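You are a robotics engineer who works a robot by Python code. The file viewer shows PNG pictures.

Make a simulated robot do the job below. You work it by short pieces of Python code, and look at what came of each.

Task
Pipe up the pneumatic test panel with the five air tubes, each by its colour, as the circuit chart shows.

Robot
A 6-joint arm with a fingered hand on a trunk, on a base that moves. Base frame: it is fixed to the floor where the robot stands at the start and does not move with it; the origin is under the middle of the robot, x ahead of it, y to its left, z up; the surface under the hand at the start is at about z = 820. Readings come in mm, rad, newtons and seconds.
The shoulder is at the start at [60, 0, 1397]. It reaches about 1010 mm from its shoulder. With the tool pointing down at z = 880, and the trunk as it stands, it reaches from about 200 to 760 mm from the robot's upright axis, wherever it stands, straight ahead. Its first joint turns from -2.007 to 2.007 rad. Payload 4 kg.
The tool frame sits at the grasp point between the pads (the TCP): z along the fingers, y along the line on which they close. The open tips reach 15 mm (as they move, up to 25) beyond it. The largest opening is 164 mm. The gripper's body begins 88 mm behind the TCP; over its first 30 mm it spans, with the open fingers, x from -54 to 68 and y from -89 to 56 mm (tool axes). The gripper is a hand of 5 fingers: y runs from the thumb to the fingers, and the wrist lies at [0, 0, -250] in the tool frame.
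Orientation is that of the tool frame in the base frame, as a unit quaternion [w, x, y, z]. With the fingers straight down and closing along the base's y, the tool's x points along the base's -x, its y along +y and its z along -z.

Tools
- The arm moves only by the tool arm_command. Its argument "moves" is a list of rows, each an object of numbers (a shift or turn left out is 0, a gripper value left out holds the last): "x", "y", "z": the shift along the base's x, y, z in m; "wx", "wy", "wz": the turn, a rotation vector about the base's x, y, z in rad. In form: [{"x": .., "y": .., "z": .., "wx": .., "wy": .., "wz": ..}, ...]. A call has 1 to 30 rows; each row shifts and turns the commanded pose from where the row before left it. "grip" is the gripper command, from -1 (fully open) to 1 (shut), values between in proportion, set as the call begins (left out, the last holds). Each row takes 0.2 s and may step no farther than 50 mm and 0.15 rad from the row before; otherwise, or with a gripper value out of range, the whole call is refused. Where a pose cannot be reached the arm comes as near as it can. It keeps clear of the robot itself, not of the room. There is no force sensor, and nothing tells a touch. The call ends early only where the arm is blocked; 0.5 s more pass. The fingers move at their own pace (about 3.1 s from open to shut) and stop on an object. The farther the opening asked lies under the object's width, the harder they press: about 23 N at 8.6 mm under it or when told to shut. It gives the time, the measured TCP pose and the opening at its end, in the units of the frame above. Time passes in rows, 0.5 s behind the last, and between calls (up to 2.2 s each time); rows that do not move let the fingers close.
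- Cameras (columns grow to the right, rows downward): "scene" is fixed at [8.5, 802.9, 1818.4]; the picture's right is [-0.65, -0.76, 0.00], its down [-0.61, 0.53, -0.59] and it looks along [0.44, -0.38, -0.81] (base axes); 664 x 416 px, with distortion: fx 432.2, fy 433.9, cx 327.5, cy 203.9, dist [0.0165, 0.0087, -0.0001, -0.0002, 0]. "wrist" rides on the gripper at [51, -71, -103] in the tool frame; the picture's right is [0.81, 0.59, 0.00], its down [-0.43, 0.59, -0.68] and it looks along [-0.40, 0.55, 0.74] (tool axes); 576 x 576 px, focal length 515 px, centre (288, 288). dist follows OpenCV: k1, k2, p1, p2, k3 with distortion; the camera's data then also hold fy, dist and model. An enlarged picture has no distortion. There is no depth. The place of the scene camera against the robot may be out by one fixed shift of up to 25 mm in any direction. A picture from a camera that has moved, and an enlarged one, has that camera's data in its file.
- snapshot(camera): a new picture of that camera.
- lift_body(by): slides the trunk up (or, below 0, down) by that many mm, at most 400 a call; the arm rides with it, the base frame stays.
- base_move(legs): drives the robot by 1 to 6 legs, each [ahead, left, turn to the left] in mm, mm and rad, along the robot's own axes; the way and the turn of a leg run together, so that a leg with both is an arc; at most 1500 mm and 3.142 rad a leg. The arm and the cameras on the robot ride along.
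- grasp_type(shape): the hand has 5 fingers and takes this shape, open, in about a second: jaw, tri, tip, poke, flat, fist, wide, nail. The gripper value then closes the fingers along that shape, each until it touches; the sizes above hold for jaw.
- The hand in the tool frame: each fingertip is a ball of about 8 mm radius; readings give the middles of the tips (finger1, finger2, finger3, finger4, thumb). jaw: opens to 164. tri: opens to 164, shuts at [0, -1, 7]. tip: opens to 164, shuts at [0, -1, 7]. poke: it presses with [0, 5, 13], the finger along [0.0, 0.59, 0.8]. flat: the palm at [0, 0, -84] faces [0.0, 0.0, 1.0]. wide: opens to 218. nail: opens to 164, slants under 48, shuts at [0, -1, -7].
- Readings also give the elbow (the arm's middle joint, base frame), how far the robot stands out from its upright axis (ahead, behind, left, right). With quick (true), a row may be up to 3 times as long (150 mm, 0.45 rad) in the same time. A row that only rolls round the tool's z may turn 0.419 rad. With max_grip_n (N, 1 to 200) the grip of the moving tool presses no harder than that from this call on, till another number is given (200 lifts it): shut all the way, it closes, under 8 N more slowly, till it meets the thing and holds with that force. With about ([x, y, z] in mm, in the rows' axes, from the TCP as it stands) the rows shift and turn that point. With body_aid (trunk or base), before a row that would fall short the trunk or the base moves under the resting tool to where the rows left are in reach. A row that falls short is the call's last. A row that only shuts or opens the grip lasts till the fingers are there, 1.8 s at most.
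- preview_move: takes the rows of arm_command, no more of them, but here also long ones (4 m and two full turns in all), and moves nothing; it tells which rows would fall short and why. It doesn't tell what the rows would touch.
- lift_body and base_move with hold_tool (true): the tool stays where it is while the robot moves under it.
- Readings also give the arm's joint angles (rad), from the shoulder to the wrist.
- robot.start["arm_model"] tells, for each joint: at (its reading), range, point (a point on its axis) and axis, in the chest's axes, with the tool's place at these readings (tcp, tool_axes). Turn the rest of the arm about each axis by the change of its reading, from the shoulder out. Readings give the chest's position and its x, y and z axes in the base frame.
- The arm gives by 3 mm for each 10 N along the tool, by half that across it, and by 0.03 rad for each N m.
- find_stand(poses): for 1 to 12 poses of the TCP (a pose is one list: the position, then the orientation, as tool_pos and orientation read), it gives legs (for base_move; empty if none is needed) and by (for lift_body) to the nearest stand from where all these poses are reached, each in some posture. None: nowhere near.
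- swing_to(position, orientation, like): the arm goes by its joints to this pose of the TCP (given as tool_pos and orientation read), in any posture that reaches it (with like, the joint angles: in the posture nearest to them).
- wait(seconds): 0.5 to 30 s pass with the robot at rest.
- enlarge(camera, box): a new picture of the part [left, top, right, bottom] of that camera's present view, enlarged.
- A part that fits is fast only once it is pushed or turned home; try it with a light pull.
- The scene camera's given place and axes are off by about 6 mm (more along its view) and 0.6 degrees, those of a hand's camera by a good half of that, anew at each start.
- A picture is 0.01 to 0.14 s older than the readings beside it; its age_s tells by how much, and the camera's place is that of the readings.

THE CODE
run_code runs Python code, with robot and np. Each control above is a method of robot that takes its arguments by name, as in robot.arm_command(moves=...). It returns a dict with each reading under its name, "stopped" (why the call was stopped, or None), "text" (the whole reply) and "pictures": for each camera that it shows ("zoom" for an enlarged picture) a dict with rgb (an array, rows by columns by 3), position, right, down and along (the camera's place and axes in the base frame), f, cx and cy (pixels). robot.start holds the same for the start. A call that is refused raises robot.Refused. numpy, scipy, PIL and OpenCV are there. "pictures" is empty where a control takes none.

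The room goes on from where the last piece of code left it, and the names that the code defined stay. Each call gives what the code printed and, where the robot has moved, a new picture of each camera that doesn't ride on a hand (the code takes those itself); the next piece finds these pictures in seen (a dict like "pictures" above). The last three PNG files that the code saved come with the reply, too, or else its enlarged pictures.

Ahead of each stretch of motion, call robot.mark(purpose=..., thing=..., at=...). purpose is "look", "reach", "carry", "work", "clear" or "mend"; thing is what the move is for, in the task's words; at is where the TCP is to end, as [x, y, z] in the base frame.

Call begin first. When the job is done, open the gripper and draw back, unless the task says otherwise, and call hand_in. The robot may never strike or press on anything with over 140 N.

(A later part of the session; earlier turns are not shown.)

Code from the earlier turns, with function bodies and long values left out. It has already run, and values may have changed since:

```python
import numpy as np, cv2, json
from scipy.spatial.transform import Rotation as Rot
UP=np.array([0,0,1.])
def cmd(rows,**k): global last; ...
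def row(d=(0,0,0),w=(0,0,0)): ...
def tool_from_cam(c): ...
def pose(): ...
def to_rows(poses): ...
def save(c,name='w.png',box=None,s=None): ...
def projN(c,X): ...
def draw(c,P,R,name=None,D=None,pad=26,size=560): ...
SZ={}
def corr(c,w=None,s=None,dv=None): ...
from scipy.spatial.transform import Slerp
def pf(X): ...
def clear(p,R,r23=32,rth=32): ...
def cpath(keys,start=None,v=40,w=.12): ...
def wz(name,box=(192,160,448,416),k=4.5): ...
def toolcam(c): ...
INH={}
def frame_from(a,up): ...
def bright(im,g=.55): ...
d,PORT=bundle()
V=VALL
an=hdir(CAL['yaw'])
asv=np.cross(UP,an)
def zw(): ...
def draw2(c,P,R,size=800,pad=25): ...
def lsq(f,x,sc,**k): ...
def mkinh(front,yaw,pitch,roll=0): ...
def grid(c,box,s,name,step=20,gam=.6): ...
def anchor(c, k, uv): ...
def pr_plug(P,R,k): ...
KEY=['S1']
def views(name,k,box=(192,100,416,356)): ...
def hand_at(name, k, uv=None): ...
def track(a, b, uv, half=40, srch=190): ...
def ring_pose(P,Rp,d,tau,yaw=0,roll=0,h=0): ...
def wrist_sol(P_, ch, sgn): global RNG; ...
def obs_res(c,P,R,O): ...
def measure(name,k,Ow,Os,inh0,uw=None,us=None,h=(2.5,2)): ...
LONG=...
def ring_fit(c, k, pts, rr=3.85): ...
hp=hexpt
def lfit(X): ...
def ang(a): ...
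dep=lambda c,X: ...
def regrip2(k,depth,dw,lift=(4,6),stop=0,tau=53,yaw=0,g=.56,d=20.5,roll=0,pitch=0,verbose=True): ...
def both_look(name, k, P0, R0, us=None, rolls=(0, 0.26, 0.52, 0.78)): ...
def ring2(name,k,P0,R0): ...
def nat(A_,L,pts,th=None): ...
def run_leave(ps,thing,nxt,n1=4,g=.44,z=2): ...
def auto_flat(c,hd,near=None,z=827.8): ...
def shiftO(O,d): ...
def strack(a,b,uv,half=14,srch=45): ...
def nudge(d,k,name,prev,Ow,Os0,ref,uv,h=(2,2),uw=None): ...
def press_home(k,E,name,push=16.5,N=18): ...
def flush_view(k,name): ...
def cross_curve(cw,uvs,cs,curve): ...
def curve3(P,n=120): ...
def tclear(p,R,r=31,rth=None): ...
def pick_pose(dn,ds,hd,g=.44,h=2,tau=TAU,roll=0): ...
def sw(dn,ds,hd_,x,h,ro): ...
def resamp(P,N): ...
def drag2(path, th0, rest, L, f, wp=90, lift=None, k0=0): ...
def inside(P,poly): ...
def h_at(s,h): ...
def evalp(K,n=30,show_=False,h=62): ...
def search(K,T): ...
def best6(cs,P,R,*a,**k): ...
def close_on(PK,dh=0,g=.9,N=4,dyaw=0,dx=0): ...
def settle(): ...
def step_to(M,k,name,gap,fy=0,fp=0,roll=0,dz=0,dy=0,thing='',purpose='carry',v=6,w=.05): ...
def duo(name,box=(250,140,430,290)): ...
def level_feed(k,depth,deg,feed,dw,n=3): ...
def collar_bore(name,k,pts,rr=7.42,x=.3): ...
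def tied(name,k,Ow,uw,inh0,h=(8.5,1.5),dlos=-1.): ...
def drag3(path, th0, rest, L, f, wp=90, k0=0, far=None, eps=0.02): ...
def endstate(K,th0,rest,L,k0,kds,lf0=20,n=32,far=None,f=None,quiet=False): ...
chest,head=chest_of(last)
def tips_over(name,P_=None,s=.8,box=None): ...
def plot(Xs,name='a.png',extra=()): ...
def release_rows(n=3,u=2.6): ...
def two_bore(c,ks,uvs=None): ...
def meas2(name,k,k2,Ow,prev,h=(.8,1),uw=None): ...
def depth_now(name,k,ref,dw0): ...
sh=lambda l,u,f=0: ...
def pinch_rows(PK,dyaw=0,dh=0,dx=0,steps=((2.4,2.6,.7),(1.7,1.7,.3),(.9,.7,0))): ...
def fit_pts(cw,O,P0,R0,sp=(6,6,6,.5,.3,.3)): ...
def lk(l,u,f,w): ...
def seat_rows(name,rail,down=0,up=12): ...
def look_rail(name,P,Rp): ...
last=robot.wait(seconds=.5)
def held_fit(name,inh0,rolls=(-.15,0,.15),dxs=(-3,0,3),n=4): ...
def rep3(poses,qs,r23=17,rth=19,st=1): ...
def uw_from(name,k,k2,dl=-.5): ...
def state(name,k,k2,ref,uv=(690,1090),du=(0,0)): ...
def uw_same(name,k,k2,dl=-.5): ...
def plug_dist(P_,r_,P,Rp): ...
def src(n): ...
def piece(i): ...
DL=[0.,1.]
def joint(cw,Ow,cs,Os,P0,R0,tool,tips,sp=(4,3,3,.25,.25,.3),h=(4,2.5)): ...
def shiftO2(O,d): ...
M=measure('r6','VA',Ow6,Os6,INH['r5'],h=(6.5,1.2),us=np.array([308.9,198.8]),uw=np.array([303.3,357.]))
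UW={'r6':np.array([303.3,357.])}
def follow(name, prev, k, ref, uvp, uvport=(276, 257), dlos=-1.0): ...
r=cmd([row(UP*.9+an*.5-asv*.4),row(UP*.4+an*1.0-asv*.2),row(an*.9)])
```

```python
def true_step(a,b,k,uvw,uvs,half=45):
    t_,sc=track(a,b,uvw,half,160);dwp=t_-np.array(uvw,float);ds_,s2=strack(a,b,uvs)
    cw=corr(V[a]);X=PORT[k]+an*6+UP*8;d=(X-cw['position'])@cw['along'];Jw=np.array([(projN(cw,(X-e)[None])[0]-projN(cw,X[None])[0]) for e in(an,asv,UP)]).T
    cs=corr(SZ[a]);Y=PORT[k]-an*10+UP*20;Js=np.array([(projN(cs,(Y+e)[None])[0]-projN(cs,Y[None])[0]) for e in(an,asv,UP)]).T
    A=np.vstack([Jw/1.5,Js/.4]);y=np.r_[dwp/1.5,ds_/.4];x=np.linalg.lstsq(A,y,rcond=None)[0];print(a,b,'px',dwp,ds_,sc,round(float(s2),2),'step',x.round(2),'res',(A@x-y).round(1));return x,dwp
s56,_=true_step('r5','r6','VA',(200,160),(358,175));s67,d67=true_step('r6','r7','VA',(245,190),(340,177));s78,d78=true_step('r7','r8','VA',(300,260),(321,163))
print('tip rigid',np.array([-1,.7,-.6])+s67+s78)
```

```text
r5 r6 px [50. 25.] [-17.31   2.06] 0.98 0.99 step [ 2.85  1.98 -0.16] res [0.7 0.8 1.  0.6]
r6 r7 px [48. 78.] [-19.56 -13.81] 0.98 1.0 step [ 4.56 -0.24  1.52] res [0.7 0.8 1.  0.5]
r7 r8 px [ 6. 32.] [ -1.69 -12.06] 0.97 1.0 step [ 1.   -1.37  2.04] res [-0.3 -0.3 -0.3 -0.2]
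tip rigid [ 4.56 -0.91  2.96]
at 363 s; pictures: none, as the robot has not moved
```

```python
r=cmd([row(an*1.5+asv*.4),row(an*1.5+asv*.3)]);settle();views('r9','VA');print(r['fingertips'],pf(V['r9']['read'][0])-pf(V['r8']['read'][0]))
s89,d89=true_step('r8','r9','VA',(306,292),(319,151));print('tip rigid',np.array([-1,.7,-.6])+s67+s78+s89)
def slide(name,ref,uvp):
    t2,s2=track(ref,name,uvp,36,110);c=toolcam(V[name]);X=INH[ref][0]-INH[ref][1][:,0]*27;d=(X-c['position'])@c['along'];sh=(t2-np.array(uvp))*d/c['f'];e=INH[ref][1].T@(c['right']*sh[0]+c['down']*sh[1]);print('rear shift',t2-np.array(uvp),e.round(1),s2);return e
slide('r9','r6',(643,997));save(np.hstack([bright(V[n]['rgb'][100:1150,100:900],.6) for n in('r8','r9')]),'a.png',s=.8)
```

```text
[[9.9, -3.5, 3.9], [10.9, 9.9, 7.2], [-10.5, 11.1, 6.9], [-8.8, -2.4, 5.8], [0.0, -11.6, 6.3]] [[2.54 0.73 0.7 ]]
r8 r9 px [49. 44.] [-17.69  -2.44] 0.91 1.0 step [3.47 1.26 0.19] res [-0.2 -0.2 -0.3 -0.1]
tip rigid [8.04 0.35 3.14]
rear shift [45 57] [-4.2 -0.5  0.2] 0.83
at 364 s; pictures: scene, a.png
```

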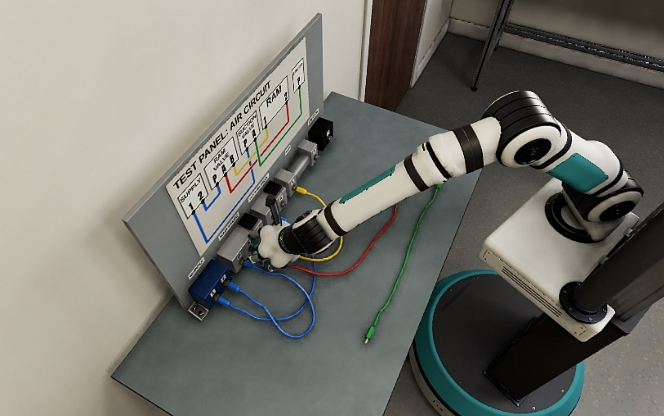

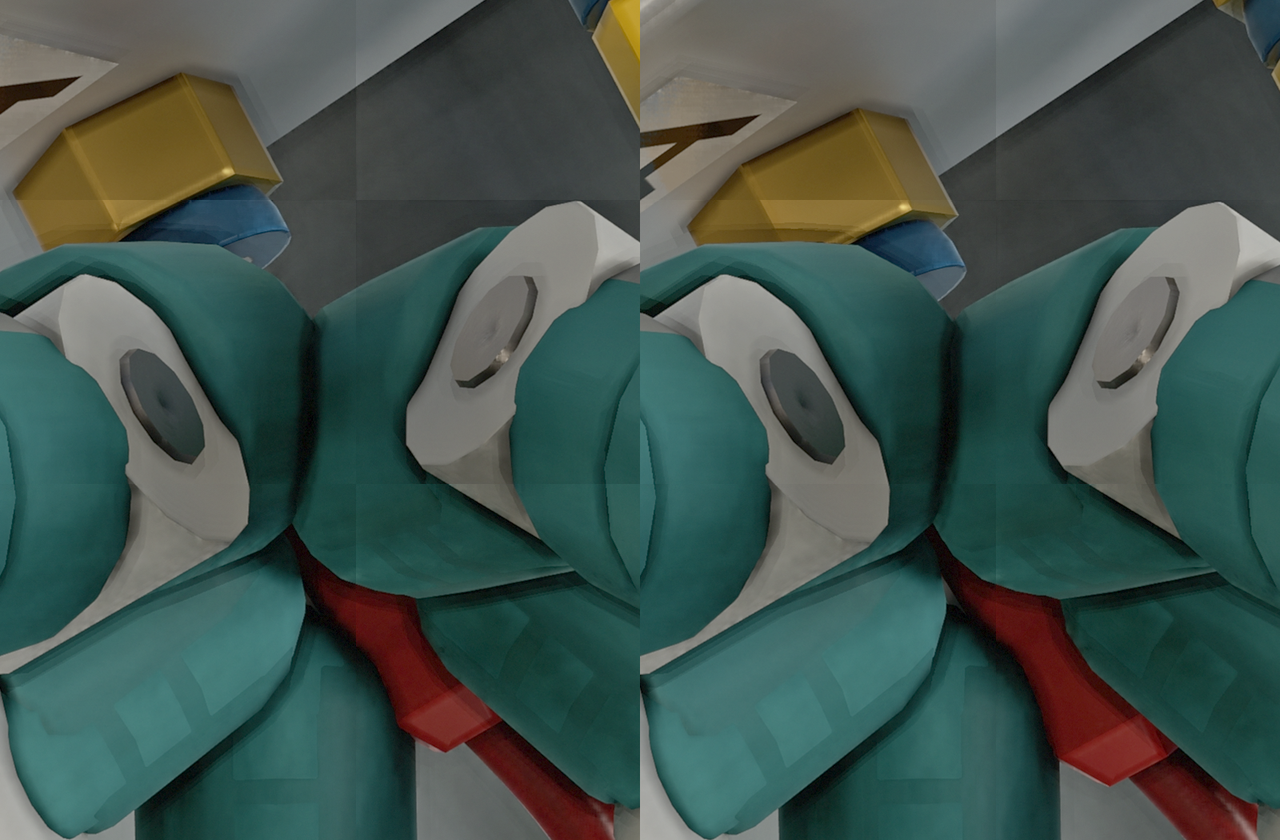

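```python
pT=M[2]+np.c_[an,asv,UP]@(s67+s78+s89);p,R=pose();dw=pT-p;print('dw',pf(PORT['S1']+dw)[0].round(1),'tau',np.degrees(np.arccos(-R[2,2])).round(1))
T=np.array(last['fingertips'])@R.T+pT;print((pf(T)-pf(PORT['VA'])).round(1));c0=(T[1]+T[2])/2
def tip_key(c,tau,y,R0_=None):
    a=R@[0,-1,0.];a[2]=0;a/=np.linalg.norm(a);t0=np.arccos(-R[2,2]);Rr=Rot.from_rotvec(-np.cross(UP,a)*(np.radians(tau)-t0)).as_matrix()@R;return c-Rr@np.array([0,y,7.]),Rr
for nm,(f_,u_,tau,r_) in dict(now=(0,0,37.8,13),A=(1.5,-2.5,44,16.2),B=(3,-2.5,50,20.3),C=(1,-1.5,54,25.2)).items():
    k_=tip_key(c0+an*f_+UP*u_,tau,.809*r_);th_=k_[0]+k_[1]@[0,-r_,7]
    print(nm,np.degrees(np.arccos(-k_[1][2,2])).round(0),'tcp step',(pf(k_[0])-pf(pT)).round(1),'thumb',(pf(th_)-pf(PORT['VA'])).round(1),clear(*k_,r_,r_),tclear(*k_,r_)[:3],wrist_sol(k_,chest,-1)[4:].round(2))
```

```text
dw [-2.2 -0.8  3. ] tau 37.8
[[-18.2 -11.6  15.1]
 [-26.7 -12.6   4.3]
 [-27.7   8.9   3.7]
 [-17.7   7.1  12.9]
 [-10.2  -1.7  18.2]]
now 38.0 tcp step [[ 0.1 -0.2 -0. ]] thumb [[-8.6 -2.  18.4]] (np.float64(6.6), 'th', 'VA') (np.float64(11.0), 'f3', 'b2') [ 2.33 -0.56  1.3 ]
A 44.0 tcp step [[ 2.1 -0.2 -0.4]] thumb [[-4.6 -2.  21.9]] (np.float64(7.1), 'th', 'VA') (np.float64(5.2), 'f3', 'b2') [ 2.04 -0.52  1.59]
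B 50.0 tcp step [[ 4.2 -0.2  2.6]] thumb [[-0.6 -2.  29.6]] (np.float64(5.1), 'th', 'box1') (np.float64(1.2), 'f3', 'b2') [ 1.75 -0.54  1.87]
C 54.0 tcp step [[ 3.4 -0.2  7.1]] thumb [[ 0.6 -2.  39.4]] (np.float64(4.6), 'th', 'box1') (np.float64(-0.4), 'f3', 'b2') [ 1.59 -0.57  2.04]
at 364 s; pictures: none, as the robot has not moved
```

```python
def rel_rows(keys,y0,tau0,start):
    # keys: (fwd,up,tau,y) of the two pinching tips, counted from where they were at 'start'
    ps=[tip_key(c0+an*f_+UP*u_,tau,y) for f_,u_,tau,y in [start]+list(keys)];return to_rows(ps),ps
rows,ps=rel_rows([(.3,-.6,39.5,10.3),(.6,-1.4,42,10.3),(.9,-2,44,10.3),(1.9,-2,45,11.5),(2.5,-2,45,13)],0,0,(0,0,37.8,10.3))
print(robot.preview_move(moves=rows)['text'][:22]);robot.mark(purpose='reach',thing='red tube: change to the ring grip at '+LONG['VA'],at=(ps[-1][0]-dw).tolist())
r=cmd(rows,grip=.8,max_grip_n=4);settle();views('r10','VA');print(r['fingertips']);slide('r10','r6',(643,997))
save(np.hstack([bright(V[n]['rgb'][100:1250,100:900],.6) for n in('r9','r10')]),'a.png',s=.8);grid(SZ['r10'],(230,120,480,320),4,'b.png',10,.55)
```

```text
every row is in reach

[[14.0, -5.0, 6.9], [11.2, 15.1, 7.1], [-11.3, 15.1, 6.4], [-14.4, -5.5, 7.0], [-0.1, -15.9, 6.3]]
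rear shift [52 96] [-6.4  0.3  0.5] 0.61
at 366 s; pictures: scene, a.png, b.png
```

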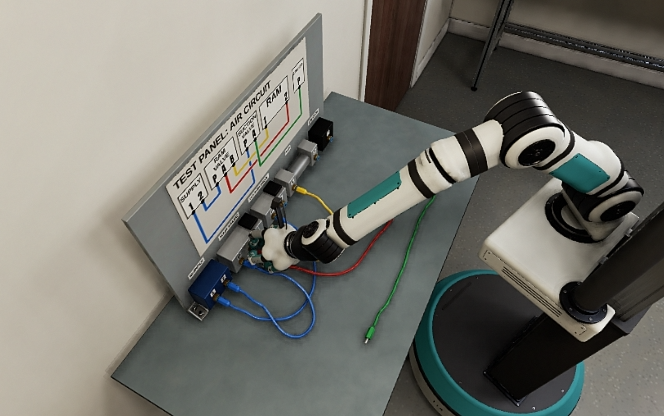

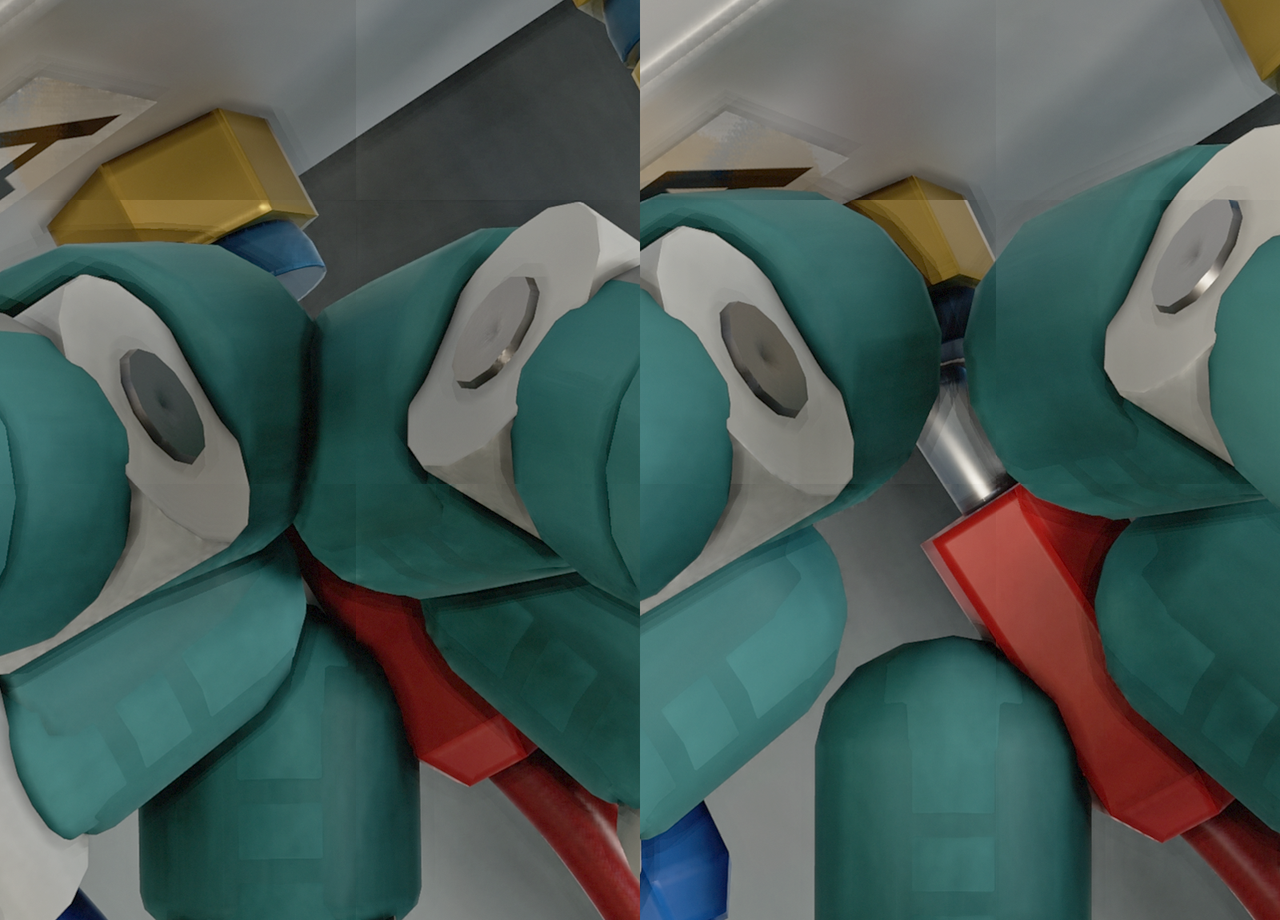

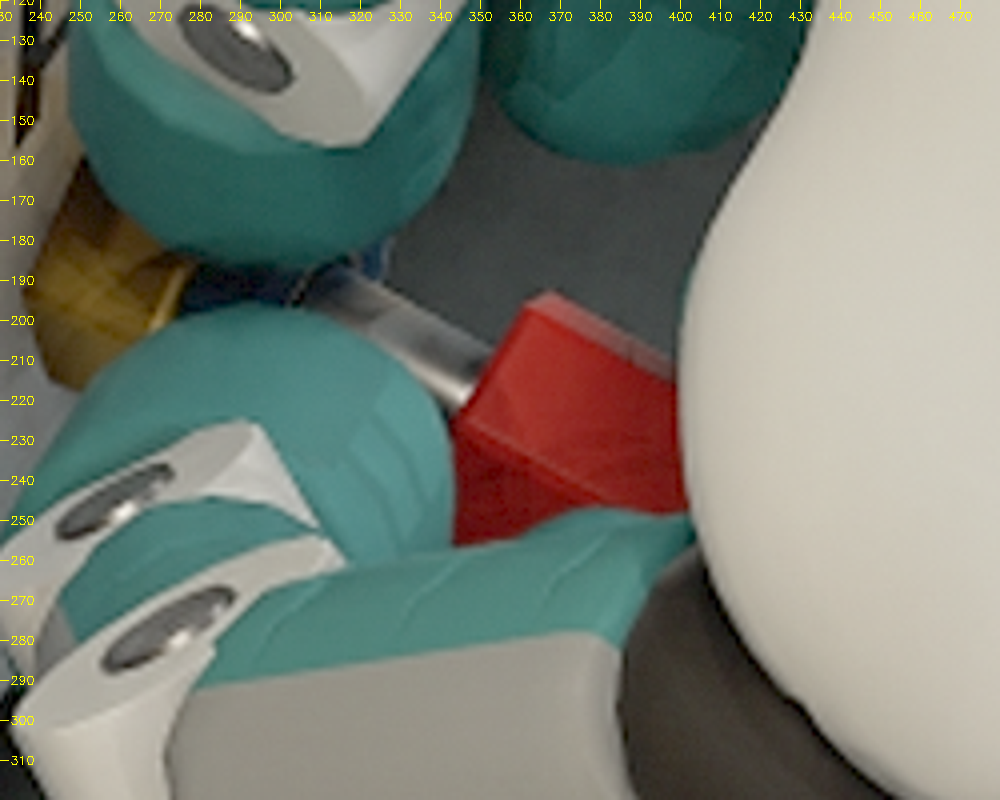

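```python
cf=wz('r10f',(0,0,576,384),3);grid(cf,(1000,200,1460,700),2,'a.png',20,.6);grid(V['r10'],(400,480,860,1200),1.5,'b.png',20,.55);print(projN(corr(V['r10']),PORT['VA'][None]),projN(corr(cf),PORT['VB'][None]))
```

```text
[[442.53 612.35]] [[1209.2   444.32]]
at 366 s; pictures: a.png, b.png
```

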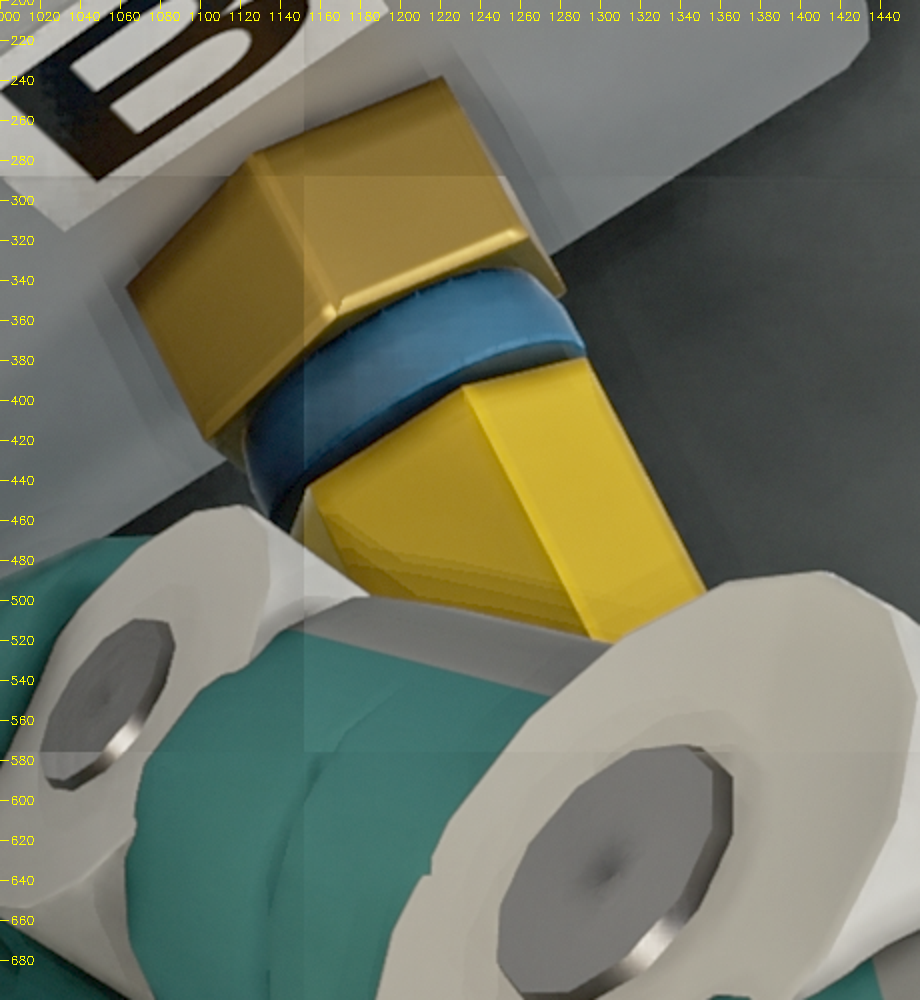

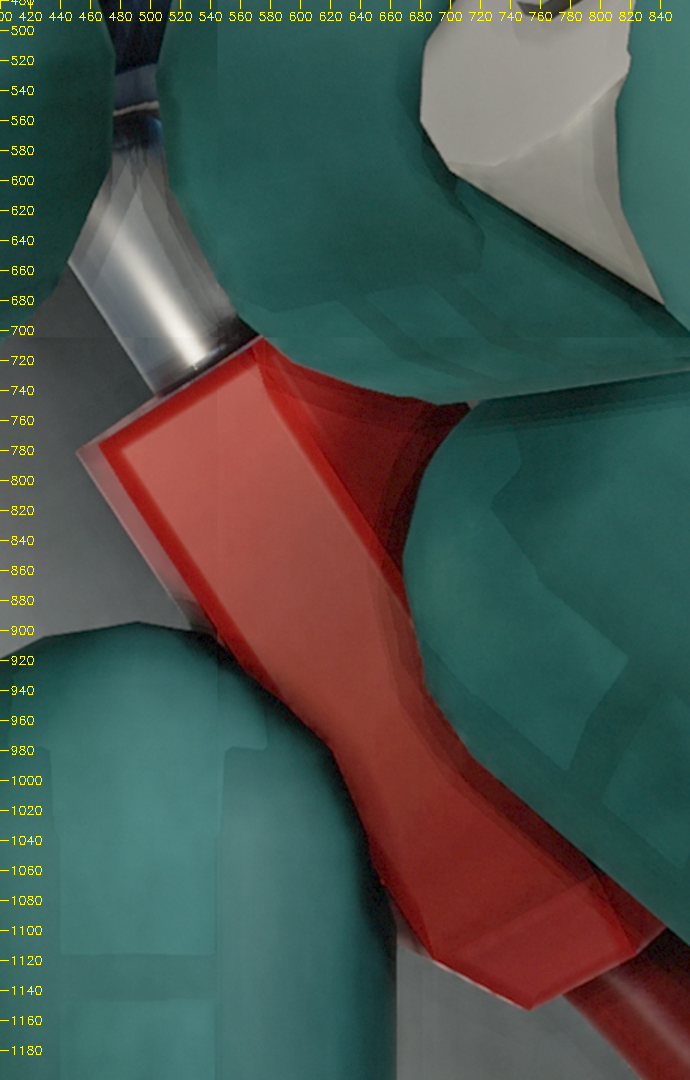

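```python
def uw_collar(name,k,k2,pts,dl=-.9):
    cf=V[name+'f'];u2=collar_bore(name+'f',k2,pts);cw,dw=anchor(cf,k2,u2);los=PORT[k2]-cw['position'];c2=corr(V[name]);c2['position']=cw['position']+los/np.linalg.norm(los)*dl;return projN(c2,PORT[k][None])[0]
uw=uw_collar('r10','VA','VB',[(1137,454),(1152,433),(1180,410),(1215,389),(1250,374),(1275,370),(1291,373)]);print(uw)
usA=np.array([308.9,198.8])
Ow=[('p',hp(0,0),(451,781),1.5),('p',hp(0,60),(467,776),2),('p',hp(0,120),(573,704),1.5),('p',hp(-24,60),(689,1119),2),('p',hp(-28,60,5),(752,1152),1.5),('p',hp(-28,120,5),(823,1114),2),('l',(hp(-24,120),hp(0,120)),[(667,865)],2),('l',(hp(-24,0),hp(0,0)),[(525,895)],1.5),('s',-1,[(447,655),(505,743)],1.2)]
Os=[('s',1,[(320,186.3),(351,205)],.7),('p',hp(0,60),(345.5,224.5),1),('p',hp(0,120),(367,192.7),1),('l',(hp(-24,120),hp(0,120)),[(396,209)],.7),('l',(hp(-24,60),hp(0,60)),[(381,245.5)],.7)]
DL[:]=[-.9,1.];M=measure('r10','VA',Ow,Os,mkinh((12,1,-10),0,-8,14),uw=uw,us=usA,h=(6,4))
P,Rp,p,R,dw=M;F=frame_from(Rp[:,0],UP);print(((V['r10']['tips']@R.T+p-P)@F).round(1),pf(PORT['S1']+dw).round(1))
```

```text
ring res [0.8 0.2 0.7 0.7 0.5 1.4 0.1]
[451.36 579.08]
bore px [451.4 579.1] offset [-1.5  1.4  0.1]
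res [-0.2  0.2  0.1 -1.2 -1.3  2.2  0.6 -0.3 -0.1  0.4 -0.2  0.4 -2.2  0.4 -0.8  0.   0.1 -2.   0.1 -1.1 -3.1  1.7  3.9 -3.3 -0.5 -1.2 -3.  -1.  -0.6  0.2 -1.2
 -0.5  0.4]
sd [0.09 0.05 0.19 0.01 0.01 0.   0.43] dlos -2.12
tip rel port (in,left,up) [ 3.4 -0.2  0.8] yaw(left+),pitch(down+),roll [  2.6 -14.7  -0.4]
front(level frame) [ 11.22   1.38 -18.75] tip [ 24.14   2.01 -14.89] yaw,pitch(down+),roll [  2.77 -16.65  -0.45]
   finger 1 in plug frame [-15.38 -11.84   7.5 ]
   finger 2 in plug frame [-14.69  10.66   7.97]
   finger 4 in plug frame [11.47 -1.67 23.79]
[[  1.7 -15.2  18. ]
 [-15.4 -11.8   7.6]
 [-14.7  10.7   7.9]
 [  3.5  13.1  17.8]
 [ 11.5  -1.5  23.8]] [[-2.   0.6  2. ]]
at 366 s; pictures: a.png
```

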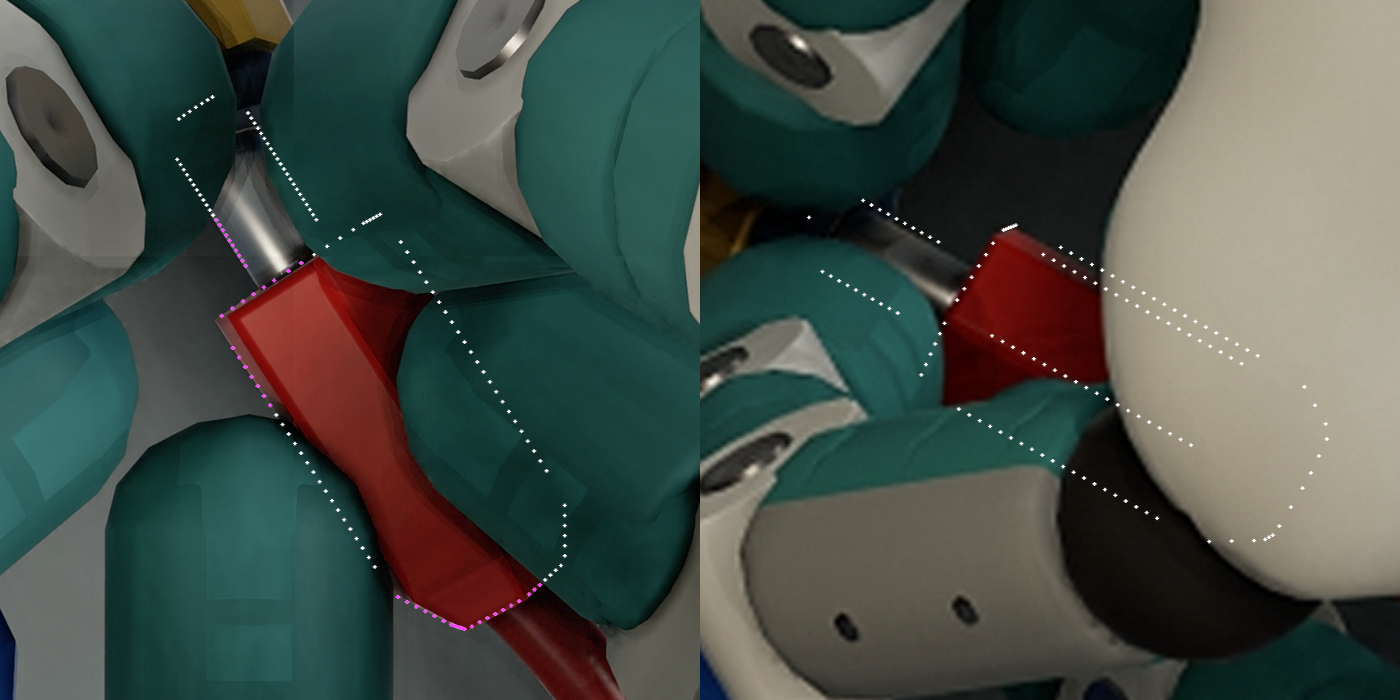

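```python
Os=[('s',1,[(320,186.3),(351,205)],.7),('p',hp(0,60),(345.5,224.5),1),('p',hp(0,180),(367.5,192.7),1),('p',hp(0,120),(361.5,196.5),1),('l',(hp(-24,180),hp(0,180)),[(396,209)],.7),('l',(hp(-24,120),hp(0,120)),[(396,215)],1),('l',(hp(-24,60),hp(0,60)),[(381,245.5)],.7)]
M=measure('r10','VA',Ow,Os,INH['r10'],uw=uw,us=usA,h=(6,4))
P,Rp,p,R,dw=M;F=frame_from(Rp[:,0],UP);print(((V['r10']['tips']@R.T+p-P)@F).round(1),pf(PORT['S1']+dw).round(1))
```

```text
bore px [451.4 579.1] offset [-1.5  1.4  0.1]
res [-1.2 -1.1 -0.3 -1.3 -1.3  2.3  0.7 -0.2 -0.1  0.2 -0.   0.4 -2.2  0.4 -0.8  0.   1.8  0.2 -1.   0.3  1.6  0.4  1.5 -0.6 -0.9 -0.4 -0.2  0.  -0.2  0.4 -0.
 -0.1 -0.   0.  -0.4  0.3]
sd [0.07 0.07 0.18 0.01 0.01 0.   0.42] dlos -0.89
tip rel port (in,left,up) [ 3.6 -0.1  0.5] yaw(left+),pitch(down+),roll [  2.3 -15.5  -0.5]
front(level frame) [ 11.15   1.14 -18.08] tip [ 24.02   1.7  -14.02] yaw,pitch(down+),roll [  2.49 -17.49  -0.55]
   finger 1 in plug frame [-15.34 -11.69   7.03]
   finger 2 in plug frame [-14.76  10.81   7.56]
   finger 4 in plug frame [11.69 -1.44 22.95]
[[  1.9 -15.   17.2]
 [-15.3 -11.6   7.1]
 [-14.8  10.9   7.5]
 [  3.6  13.3  17. ]
 [ 11.7  -1.2  23. ]] [[-1.7  1.1  0.9]]
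at 366 s; pictures: a.png
```

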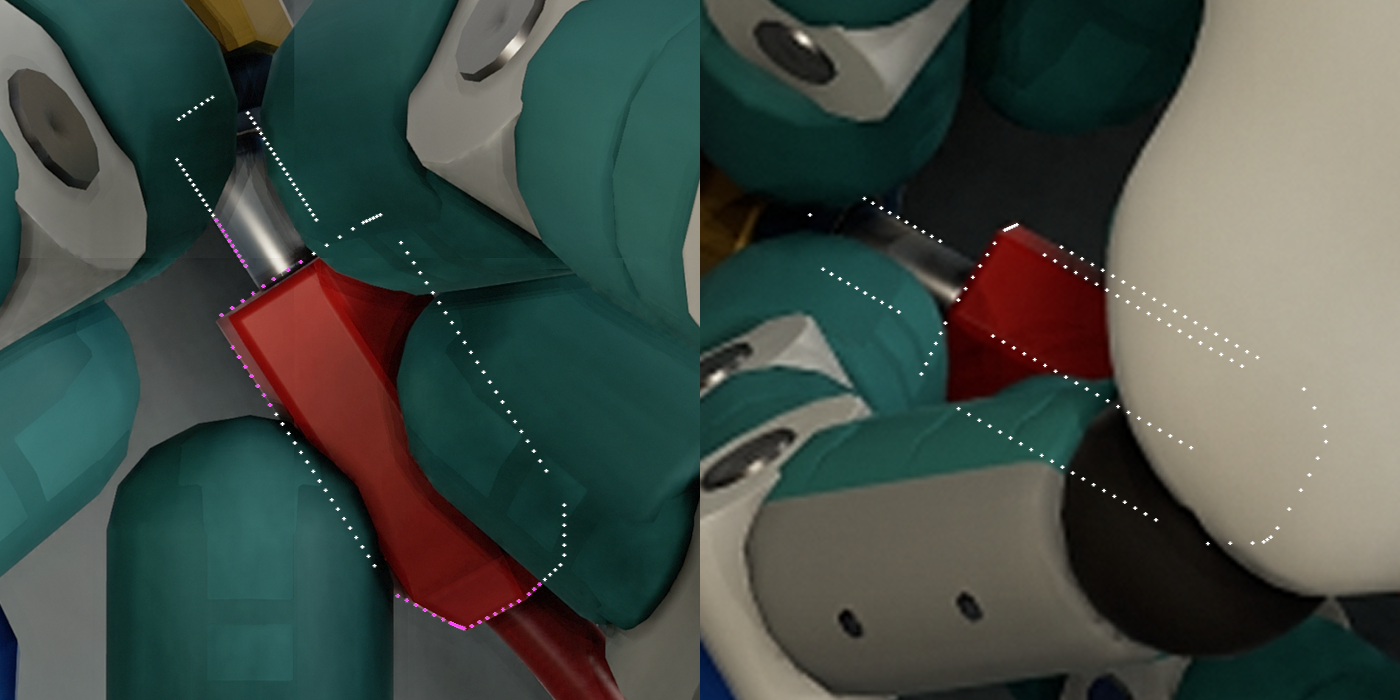

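```python
pT,RT_=p,R;Tt=V['r10']['tips']@R.T+p
g=ring_pose(P,Rp,20.5,53,yaw=1,roll=0,h=3.0);print('ring centre',(pf(g[0]+g[1]@[0,0,7])-pf(PORT['VA'])).round(1),'now',(pf(p+R@[0,0,7])-pf(PORT['VA'])).round(1))
S=Slerp([0,1],Rot.from_matrix([R,g[1]]));mk=lambda c,t:(c-S(t).as_matrix()@[0,0,7],S(t).as_matrix());c0=p+R@[0,0,7];cg=g[0]+g[1]@[0,0,7]
keys=[mk(c0+UP*1.5-an*6,.25),mk(c0-an*13.5-UP*3,.6),g]
ps=cpath(keys,start=(p,R),v=7,w=.06);rr=26.4
for P_ in ps: print((pf(P_[0]+P_[1]@[0,0,7])-pf(PORT['VA'])).round(0),{k_:float(v_) for k_,v_ in plug_dist(P_,rr,P,Rp).items()},clear(*P_,rr,rr),tclear(*P_,rr))
```

```text
ring centre [[-29.1  -1.5  -5.6]] now [[-15.   -1.8  10.4]]
[[-15.  -2.  10.]] {'f2': 0.6, 'f3': 0.0, 'th': 20.9, 'f1': 16.9, 'f4': 15.3} (np.float64(0.8), 'th', 'box1') (np.float64(-1.3), 'f3', 'b2', [-69.0, -112.0, -3.0], [1.0, -5.0, 9.0])
[[-17.  -2.  11.]] {'f2': 0.8, 'f3': 0.4, 'th': 20.8, 'f1': 17.4, 'f4': 15.8} (np.float64(2.8), 'th', 'box1') (np.float64(-1.1), 'f3', 'b2', [-69.0, -112.0, -3.0], [2.0, -6.0, 9.0])
[[-21.  -2.  12.]] {'f2': 1.2, 'f3': 0.9, 'th': 20.2, 'f1': 18.3, 'f4': 16.7} (np.float64(5.2), 'f1', 'VB') (np.float64(-1.7), 'f3', 'b2', [-72.0, -113.0, -4.0], [2.0, -5.0, 9.0])
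[[-26.  -2.  10.]] {'f2': 5.1, 'f3': 5.0, 'th': 17.9, 'f1': 18.2, 'f4': 16.8} (np.float64(4.0), 'f1', 'VB') (np.float64(-4.6), 'f3', 'b2', [-76.0, -115.0, -5.0], [0.0, -4.0, 6.0])
[[-29.  -2.   6.]] {'f2': 3.9, 'f3': 4.3, 'th': 13.9, 'f1': 15.9, 'f4': 15.0} (np.float64(1.0), 'f1', 'VB') (np.float64(-9.4), 'f3', 'b2', [-79.0, -116.0, -5.0], [1.0, -2.0, 1.0])
[[-29.  -2.   0.]] {'f2': 4.2, 'f3': 4.8, 'th': 8.8, 'f1': 13.0, 'f4': 12.5} (np.float64(-2.5), 'f1', 'VB') (np.float64(-7.9), 'f3', 'b2', [-86.0, -119.0, -7.0], [-0.0, 3.0, -3.0])
[[-29.  -1.  -4.]] {'f2': 5.7, 'f3': 6.3, 'th': 5.1, 'f1': 11.4, 'f4': 11.0} (np.float64(-5.1), 'f1', 'VB') (np.float64(-7.6), 'f2', 'y', [-95.0, -186.0, -11.0], [-1.0, 4.0, -1.0])
[[-29.  -1.  -6.]] {'f2': 6.7, 'f3': 7.3, 'th': 3.3, 'f1': 10.8, 'f4': 10.4} (np.float64(-6.4), 'f1', 'VB') (np.float64(-6.7), 'f2', 'y', [-98.0, -187.0, -12.0], [-0.0, 5.0, 1.0])
at 366 s; pictures: none, as the robot has not moved
```

```python
keys=[mk(c0+UP*3+an*.3,.1),mk(c0+UP*5-an*2.5,.3),mk(c0-an*11+UP*2.5,.7)]
ps=cpath(keys,start=(p,R),v=5,w=.06);rr=22.8
for P_ in ps: print((pf(P_[0]+P_[1]@[0,0,7])-pf(PORT['VA'])).round(0),{k_:float(v_) for k_,v_ in plug_dist(P_,rr,P,Rp).items()},clear(*P_,rr,rr),tclear(*P_,rr)[:3])
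rows=[row(an*.3),row(an*.3),row(an*.2)]+to_rows(ps);t=robot.preview_move(moves=rows)['text'];print(t[:22])
if t.startswith('every'):
    robot.mark(purpose='reach',thing='red tube: change to the ring grip at '+LONG['VA'],at=(ps[-1][0]-dw).tolist())
    r=cmd(rows,grip=.64,max_grip_n=4);settle();c,z=views('r11','VA');print(r['fingertips']);grid(c,(100,200,900,1200),1.1,'a.png',40,.6);grid(z,(250,130,500,330),4,'b.png',10,.55)
```

```text
[[-15.  -2.  10.]] {'f2': -0.9, 'f3': -1.6, 'th': 17.4, 'f1': 13.7, 'f4': 12.1} (np.float64(3.4), 'th', 'box1') (np.float64(0.8), 'f3', 'b2')
[[-15.  -2.  12.]] {'f2': -0.4, 'f3': -1.2, 'th': 18.8, 'f1': 14.7, 'f4': 13.1} (np.float64(3.2), 'th', 'box1') (np.float64(1.8), 'f3', 'b2')
[[-15.  -2.  14.]] {'f2': 0.8, 'f3': 0.0, 'th': 21.0, 'f1': 16.5, 'f4': 15.1} (np.float64(4.0), 'th', 'box1') (np.float64(3.2), 'f3', 'b2')
[[-19.  -2.  15.]] {'f2': 1.6, 'f3': 1.0, 'th': 21.1, 'f1': 17.6, 'f4': 16.2} (np.float64(7.8), 'f2', 'VB') (np.float64(2.8), 'f3', 'b2')
[[-23.  -2.  15.]] {'f2': 1.6, 'f3': 1.2, 'th': 20.1, 'f1': 17.9, 'f4': 16.6} (np.float64(8.9), 'f2', 'VB') (np.float64(1.2), 'f3', 'b2')
[[-25.  -2.  14.]] {'f2': 5.3, 'f3': 0.8, 'th': 18.9, 'f1': 17.5, 'f4': 16.4} (np.float64(8.4), 'f1', 'VB') (np.float64(-0.6), 'f3', 'b2')
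[[-26.  -2.  13.]] {'f2': 4.9, 'f3': 4.7, 'th': 18.2, 'f1': 17.1, 'f4': 16.1} (np.float64(7.8), 'f1', 'VB') (np.float64(-1.5), 'f3', 'b2')
every row is in reach

[[20.7, -7.1, 5.5], [14.2, 18.3, 6.9], [-12.8, 18.5, 7.2], [-23.0, -7.5, 7.7], [0.5, -21.8, 6.0]]
at 368 s; pictures: scene, a.png, b.png
```

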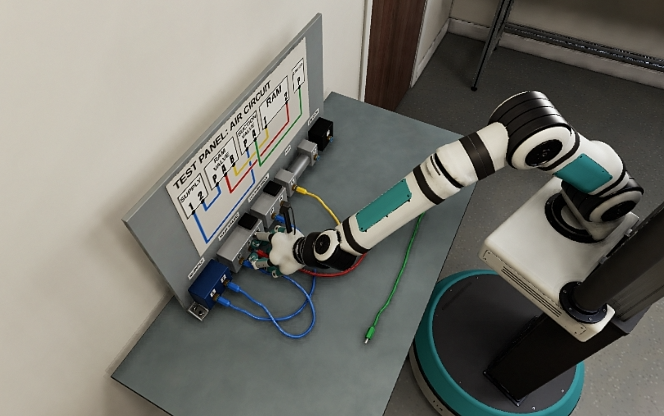

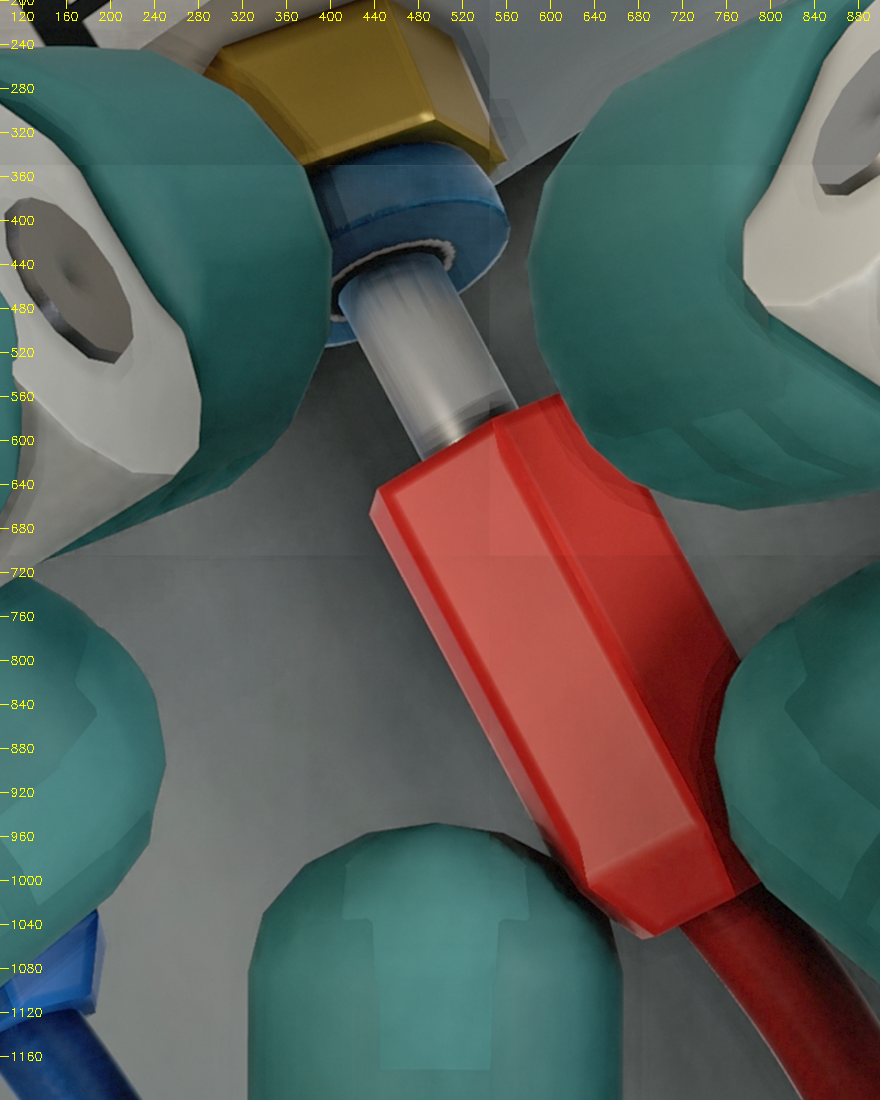

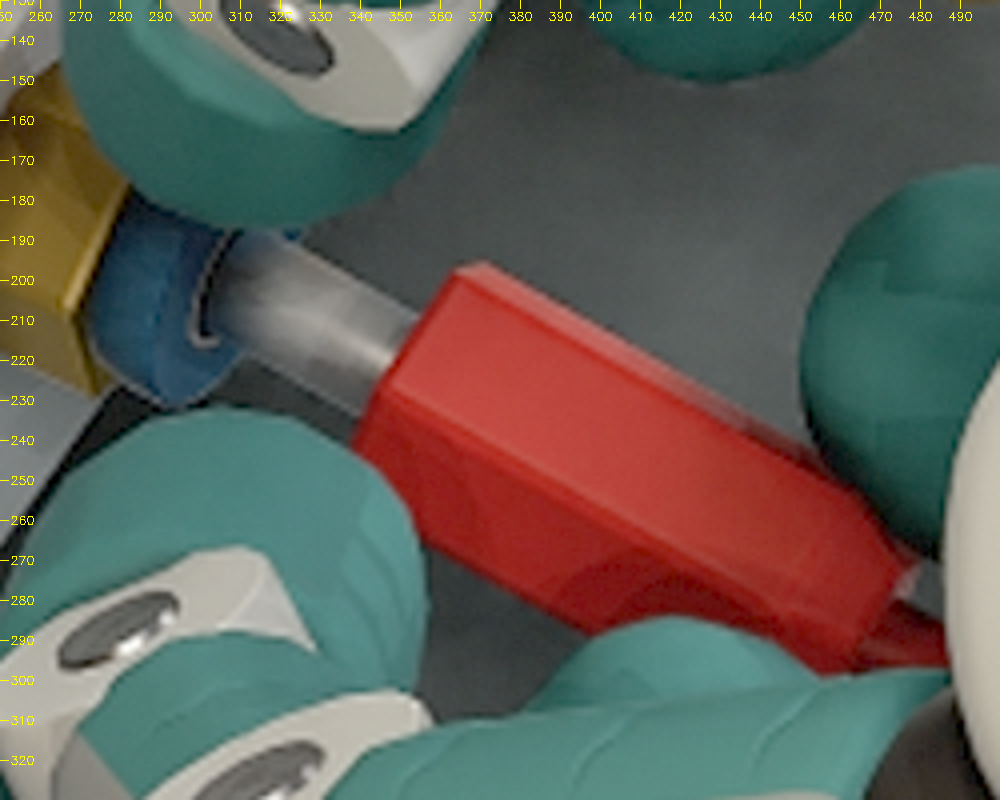

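```python
uw=ring_fit(V['r11'],'VA',[(402,487),(403,470),(415,452),(442,432),(480,420),(503,420),(510,432),(505,447)]);print(uw)
Ow=[('p',hp(0,0),(436,667),1.5),('p',hp(0,60),(444,645),1.5),('p',hp(0,120),(550,580),1.5),('p',hp(0,180),(608,558),1.5),('p',hp(-24,60),(632,1002),2.5),('p',hp(-28,60,5),(688,1053),1.5),('p',hp(-28,120,5),(768,1014),2),('p',hp(-24,120),(742,947),3),('s',-1,[(409,476),(484,616)],1.5),('s',1,[(515,462),(568,566)],1.5)]
Os=[('p',hp(0,180),(371,195),1),('p',hp(0,120),(364,198),1),('p',hp(0,60),(346,227),1),('l',(hp(-24,0),hp(0,0)),[(357,266.5),(397,288.5)],.7),('l',(hp(-24,180),hp(0,180)),[(445,238)],.7),('s',1,[(325,190),(354,208)],.7),('s',-1,[(313,219.5),(340,233.5)],.7)]
def meas_free(name,k,Ow,Os,P0,R0,uw,us):
    KEY[0]=k;p,R,dw,cw=hand_at(name,k,uw);cs=anchor(SZ[name],k,us)[0] if Os else None;los=PORT[k]-cw['position'];los/=np.linalg.norm(los)
    mk_=lambda x:(P0+R0@x[:3],R0@Rot.from_rotvec(x[3:6]).as_matrix())
    def f(x):
        P,Rr=mk_(x);c2=dict(cw);c2['position']=cw['position']+los*x[6];mouth=P+Rr[:,0]*((PORT[k]+an*1.5-P)@an)/(Rr[:,0]@an)-PORT[k]
        return np.r_[obs_res(c2,P,Rr,Ow),obs_res(cs,P,Rr,Os) if Os else [],x[:6]/np.array([4,4,4,.4,.3,.3]),(x[6]+.9)/1.2,mouth@asv/.5,mouth[2]/.5]
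    o=lsq(f,np.zeros(7),[.3,.3,.3,.02,.02,.02,.3]);P,Rp=mk_(o.x);dl=los*o.x[6];print('res',o.fun.round(1),'sd',np.sqrt(np.diag(np.linalg.pinv(o.jac.T@o.jac))).round(2),'dlos',o.x[6].round(2));pr_plug(P,Rp,k);INH[name]=(R.T@(P-p-dl),R.T@Rp)
    save(np.hstack([draw2(toolcam(V[name]),*INH[name],size=700)]+([draw(cs,P,Rp,size=700)] if Os else [])),'a.png',s=1);return P,Rp,p+dl,R,dw+dl
M=meas_free('r11','VA',Ow,Os,P,Rp,uw,usA);P,Rp,p,R,dw=M;F=frame_from(Rp[:,0],UP);print(((V['r11']['tips']@R.T+p-P)@F).round(1),pf(PORT['S1']+dw).round(1))
g=ring_pose(P,Rp,20.5,53,yaw=0,roll=0,h=3.0);S=Slerp([0,1],Rot.from_matrix([R,g[1]]));c0=p+R@[0,0,7];cg=g[0]+g[1]@[0,0,7]
ps=cpath([mk(cg+UP*9-an*1,.6),g],start=(p,R),v=6,w=.06);rr=22.8
for P_ in ps: print((pf(P_[0]+P_[1]@[0,0,7])-pf(PORT['VA'])).round(0),{k_:float(v_) for k_,v_ in plug_dist(P_,rr,P,Rp).items()},clear(*P_,rr,rr),tclear(*P_,rr)[:3])
```

```text
ring res [0.3 6.2 2.6 0.8 1.2 1.5 4.7 3.7]
[454.9  455.88]
bore px [454.9 455.9] offset [-0.3  0.5  0. ]
res [-1.3  1.5 -1.2  0.4 -3.1  2.3 17.3 -5.7 -0.8  0.9  1.4 -3.1 -3.3 -0.7 -1.5  0.7  1.8  2.7  3.1  2.1  0.8  0.8 -0.2 -0.4 -1.7 -1.  -0.3  0.9 -0.3  1.7  0.
 -1.5  0.3 -0.2  0.2  0.3 -0.   0.2 -0.1 -2.9  0.3  1.2] sd [0.06 0.03 0.08 0.01 0.01 0.   0.37] dlos -4.42
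tip rel port (in,left,up) [2.7 0.2 0.9] yaw(left+),pitch(down+),roll [  0.6 -12.4  -0.2]
[[ -6.1 -21.4  24.7]
 [-25.1 -14.8   7.8]
 [-25.   12.2   7.5]
 [ -4.3  22.3  23.2]
 [  5.8  -1.2  33.4]] [[-2.1 -0.9  3.8]]
[[-25.  -1.  14.]] {'f2': 0.3, 'f3': -0.8, 'th': 18.6, 'f1': 16.7, 'f4': 15.8} (np.float64(9.5), 'f1', 'VB') (np.float64(-0.9), 'f3', 'b2')
[[-26.  -1.  13.]] {'f2': 4.0, 'f3': 3.1, 'th': 17.5, 'f1': 16.1, 'f4': 15.4} (np.float64(8.8), 'f1', 'VB') (np.float64(-2.1), 'f3', 'b2')
[[-29.  -0.  11.]] {'f2': 3.0, 'f3': 2.6, 'th': 15.4, 'f1': 14.8, 'f4': 14.3} (np.float64(7.4), 'f1', 'VB') (np.float64(-4.6), 'f3', 'b2')
[[-31.  -0.   7.]] {'f2': 1.9, 'f3': 2.0, 'th': 11.9, 'f1': 12.2, 'f4': 12.1} (np.float64(4.7), 'f1', 'VB') (np.float64(-9.1), 'f3', 'b2')
[[-31.  -0.   2.]] {'f2': 2.3, 'f3': 2.5, 'th': 7.2, 'f1': 9.5, 'f4': 9.4} (np.float64(1.6), 'f1', 'VB') (np.float64(-9.6), 'f3', 'b2')
[[-31.  -0.  -2.]] {'f2': 3.7, 'f3': 3.9, 'th': 3.8, 'f1': 7.9, 'f4': 7.8} (np.float64(-0.4), 'f1', 'VB') (np.float64(-6.3), 'f3', 'b2')
[[-30.  -0.  -3.]] {'f2': 4.6, 'f3': 4.8, 'th': 2.1, 'f1': 7.3, 'f4': 7.2} (np.float64(-1.4), 'f1', 'VB') (np.float64(-4.8), 'f3', 'b2')
at 368 s; pictures: a.png
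```

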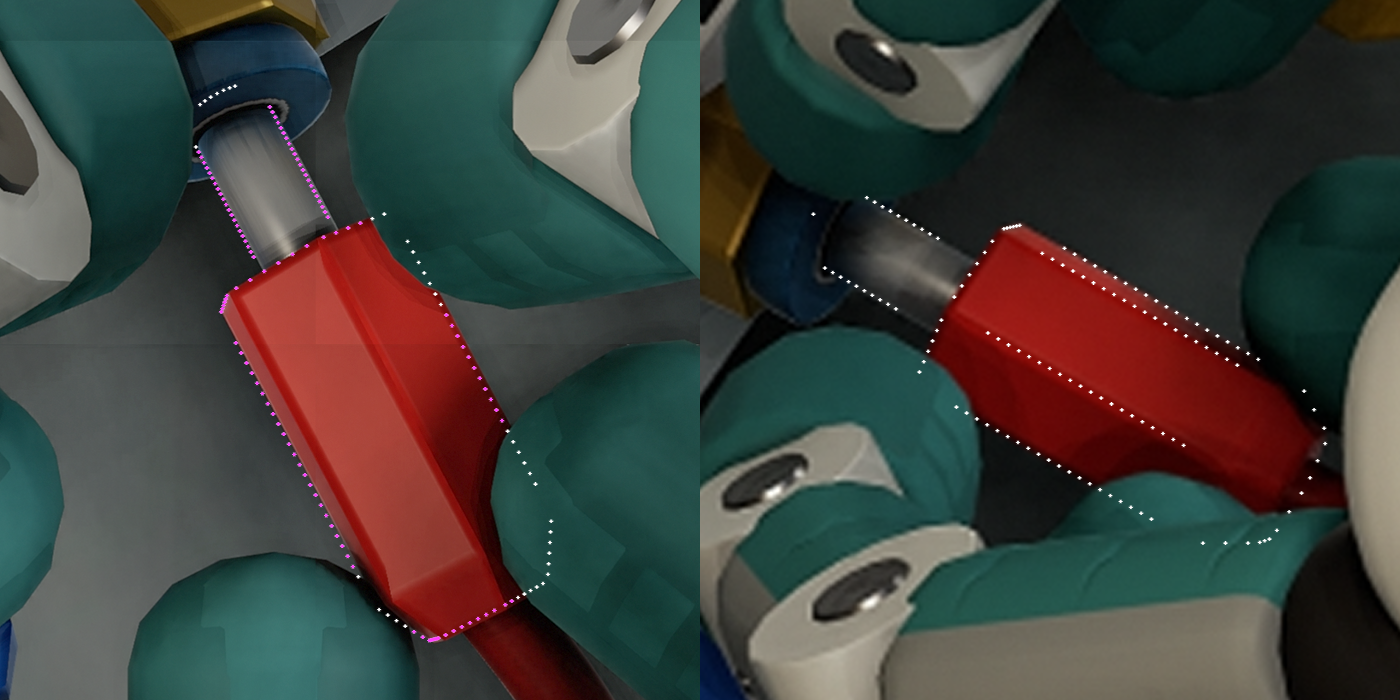

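```python
Ow=[o for o in Ow if not(o[0]=='p' and tuple(o[2])==(608,558))]+[('l',(hp(0,120),hp(0,180)),[(608,558)],1.5),('l',(hp(-24,180),hp(0,180)),[(690,648),(771,798)],1.5)]
M=meas_free('r11','VA',Ow,Os,P,Rp,uw,usA);P,Rp,p,R,dw=M;F=frame_from(Rp[:,0],UP);print(((V['r11']['tips']@R.T+p-P)@F).round(1),pf(PORT['S1']+dw).round(1))
g=ring_pose(P,Rp,20.5,53,yaw=0,roll=0,h=2.0);S=Slerp([0,1],Rot.from_matrix([R,g[1]]));c0=p+R@[0,0,7];cg=g[0]+g[1]@[0,0,7]
ps=cpath([mk(cg+UP*13-an*1.5,.5),mk(cg+UP*5-an*1.2,.8),g],start=(p,R),v=6,w=.06);rr=22.8
for P_ in ps: print((pf(P_[0]+P_[1]@[0,0,7])-pf(PORT['VA'])).round(0),{k_:float(v_) for k_,v_ in plug_dist(P_,rr,P,Rp).items()},clear(*P_,rr,rr),tclear(*P_,rr)[:3])
cf=wz('r11f',(0,192,576,576),2);save(bright(cf['rgb'],.65),'b.png',s=1)
```

```text
bore px [454.9 455.9] offset [-0.3  0.5  0. ]
res [-0.3  0.6  0.3 -1.3 -0.6  0.4  0.   1.6  2.9 -1.4 -1.6  0.5 -0.3  1.1 -0.8  0.7  0.1 -0.5 -0.5 -0.4  1.3  0.6  0.8 -0.6 -0.8 -2.1 -1.6 -0.5  0.7 -0.2  1.7
  0.  -1.6  0.3  0.  -0.  -0.1  0.   0.  -0.  -1.6  0.   0.4] sd [0.06 0.03 0.08 0.01 0.01 0.   0.35] dlos -2.87
tip rel port (in,left,up) [2.9 0.  0.5] yaw(left+),pitch(down+),roll [  0.4 -11.9   0.3]
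[[ -6.  -20.8  23.5]
 [-24.9 -14.3   6.5]
 [-24.9  12.7   6.1]
 [ -4.3  22.9  22.1]
 [  5.7  -0.6  32.3]] [[-1.5 -0.4  2.5]]
[[-24.  -0.  13.]] {'f2': -0.8, 'f3': -1.0, 'th': 17.5, 'f1': 15.5, 'f4': 15.3} (np.float64(8.8), 'f1', 'VB') (np.float64(-2.3), 'f3', 'b2')
[[-26.  -0.  13.]] {'f2': 3.3, 'f3': 3.2, 'th': 17.0, 'f1': 15.4, 'f4': 15.3} (np.float64(8.5), 'f1', 'VB') (np.float64(-2.9), 'f3', 'b2')
[[-30.  -0.  11.]] {'f2': 2.9, 'f3': 3.0, 'th': 15.9, 'f1': 14.9, 'f4': 14.9} (np.float64(7.6), 'f1', 'VB') (np.float64(-4.6), 'f3', 'b2')
[[-32.  -0.   7.]] {'f2': 1.9, 'f3': 2.0, 'th': 12.1, 'f1': 12.3, 'f4': 12.2} (np.float64(4.6), 'f1', 'VB') (np.float64(-9.3), 'f3', 'b2')
[[-32.  -0.   1.]] {'f2': 2.5, 'f3': 2.6, 'th': 6.8, 'f1': 9.2, 'f4': 9.2} (np.float64(1.2), 'f1', 'VB') (np.float64(-9.1), 'f3', 'b2')
[[-31.  -0.  -3.]] {'f2': 4.1, 'f3': 4.3, 'th': 3.1, 'f1': 7.6, 'f4': 7.6} (np.float64(-1.0), 'f1', 'VB') (np.float64(-5.5), 'f3', 'b2')
[[-30.  -0.  -5.]] {'f2': 5.2, 'f3': 5.4, 'th': 1.2, 'f1': 7.0, 'f4': 6.9} (np.float64(-2.0), 'f1', 'VB') (np.float64(-3.9), 'f2', 'y')
at 368 s; pictures: a.png, b.png
```

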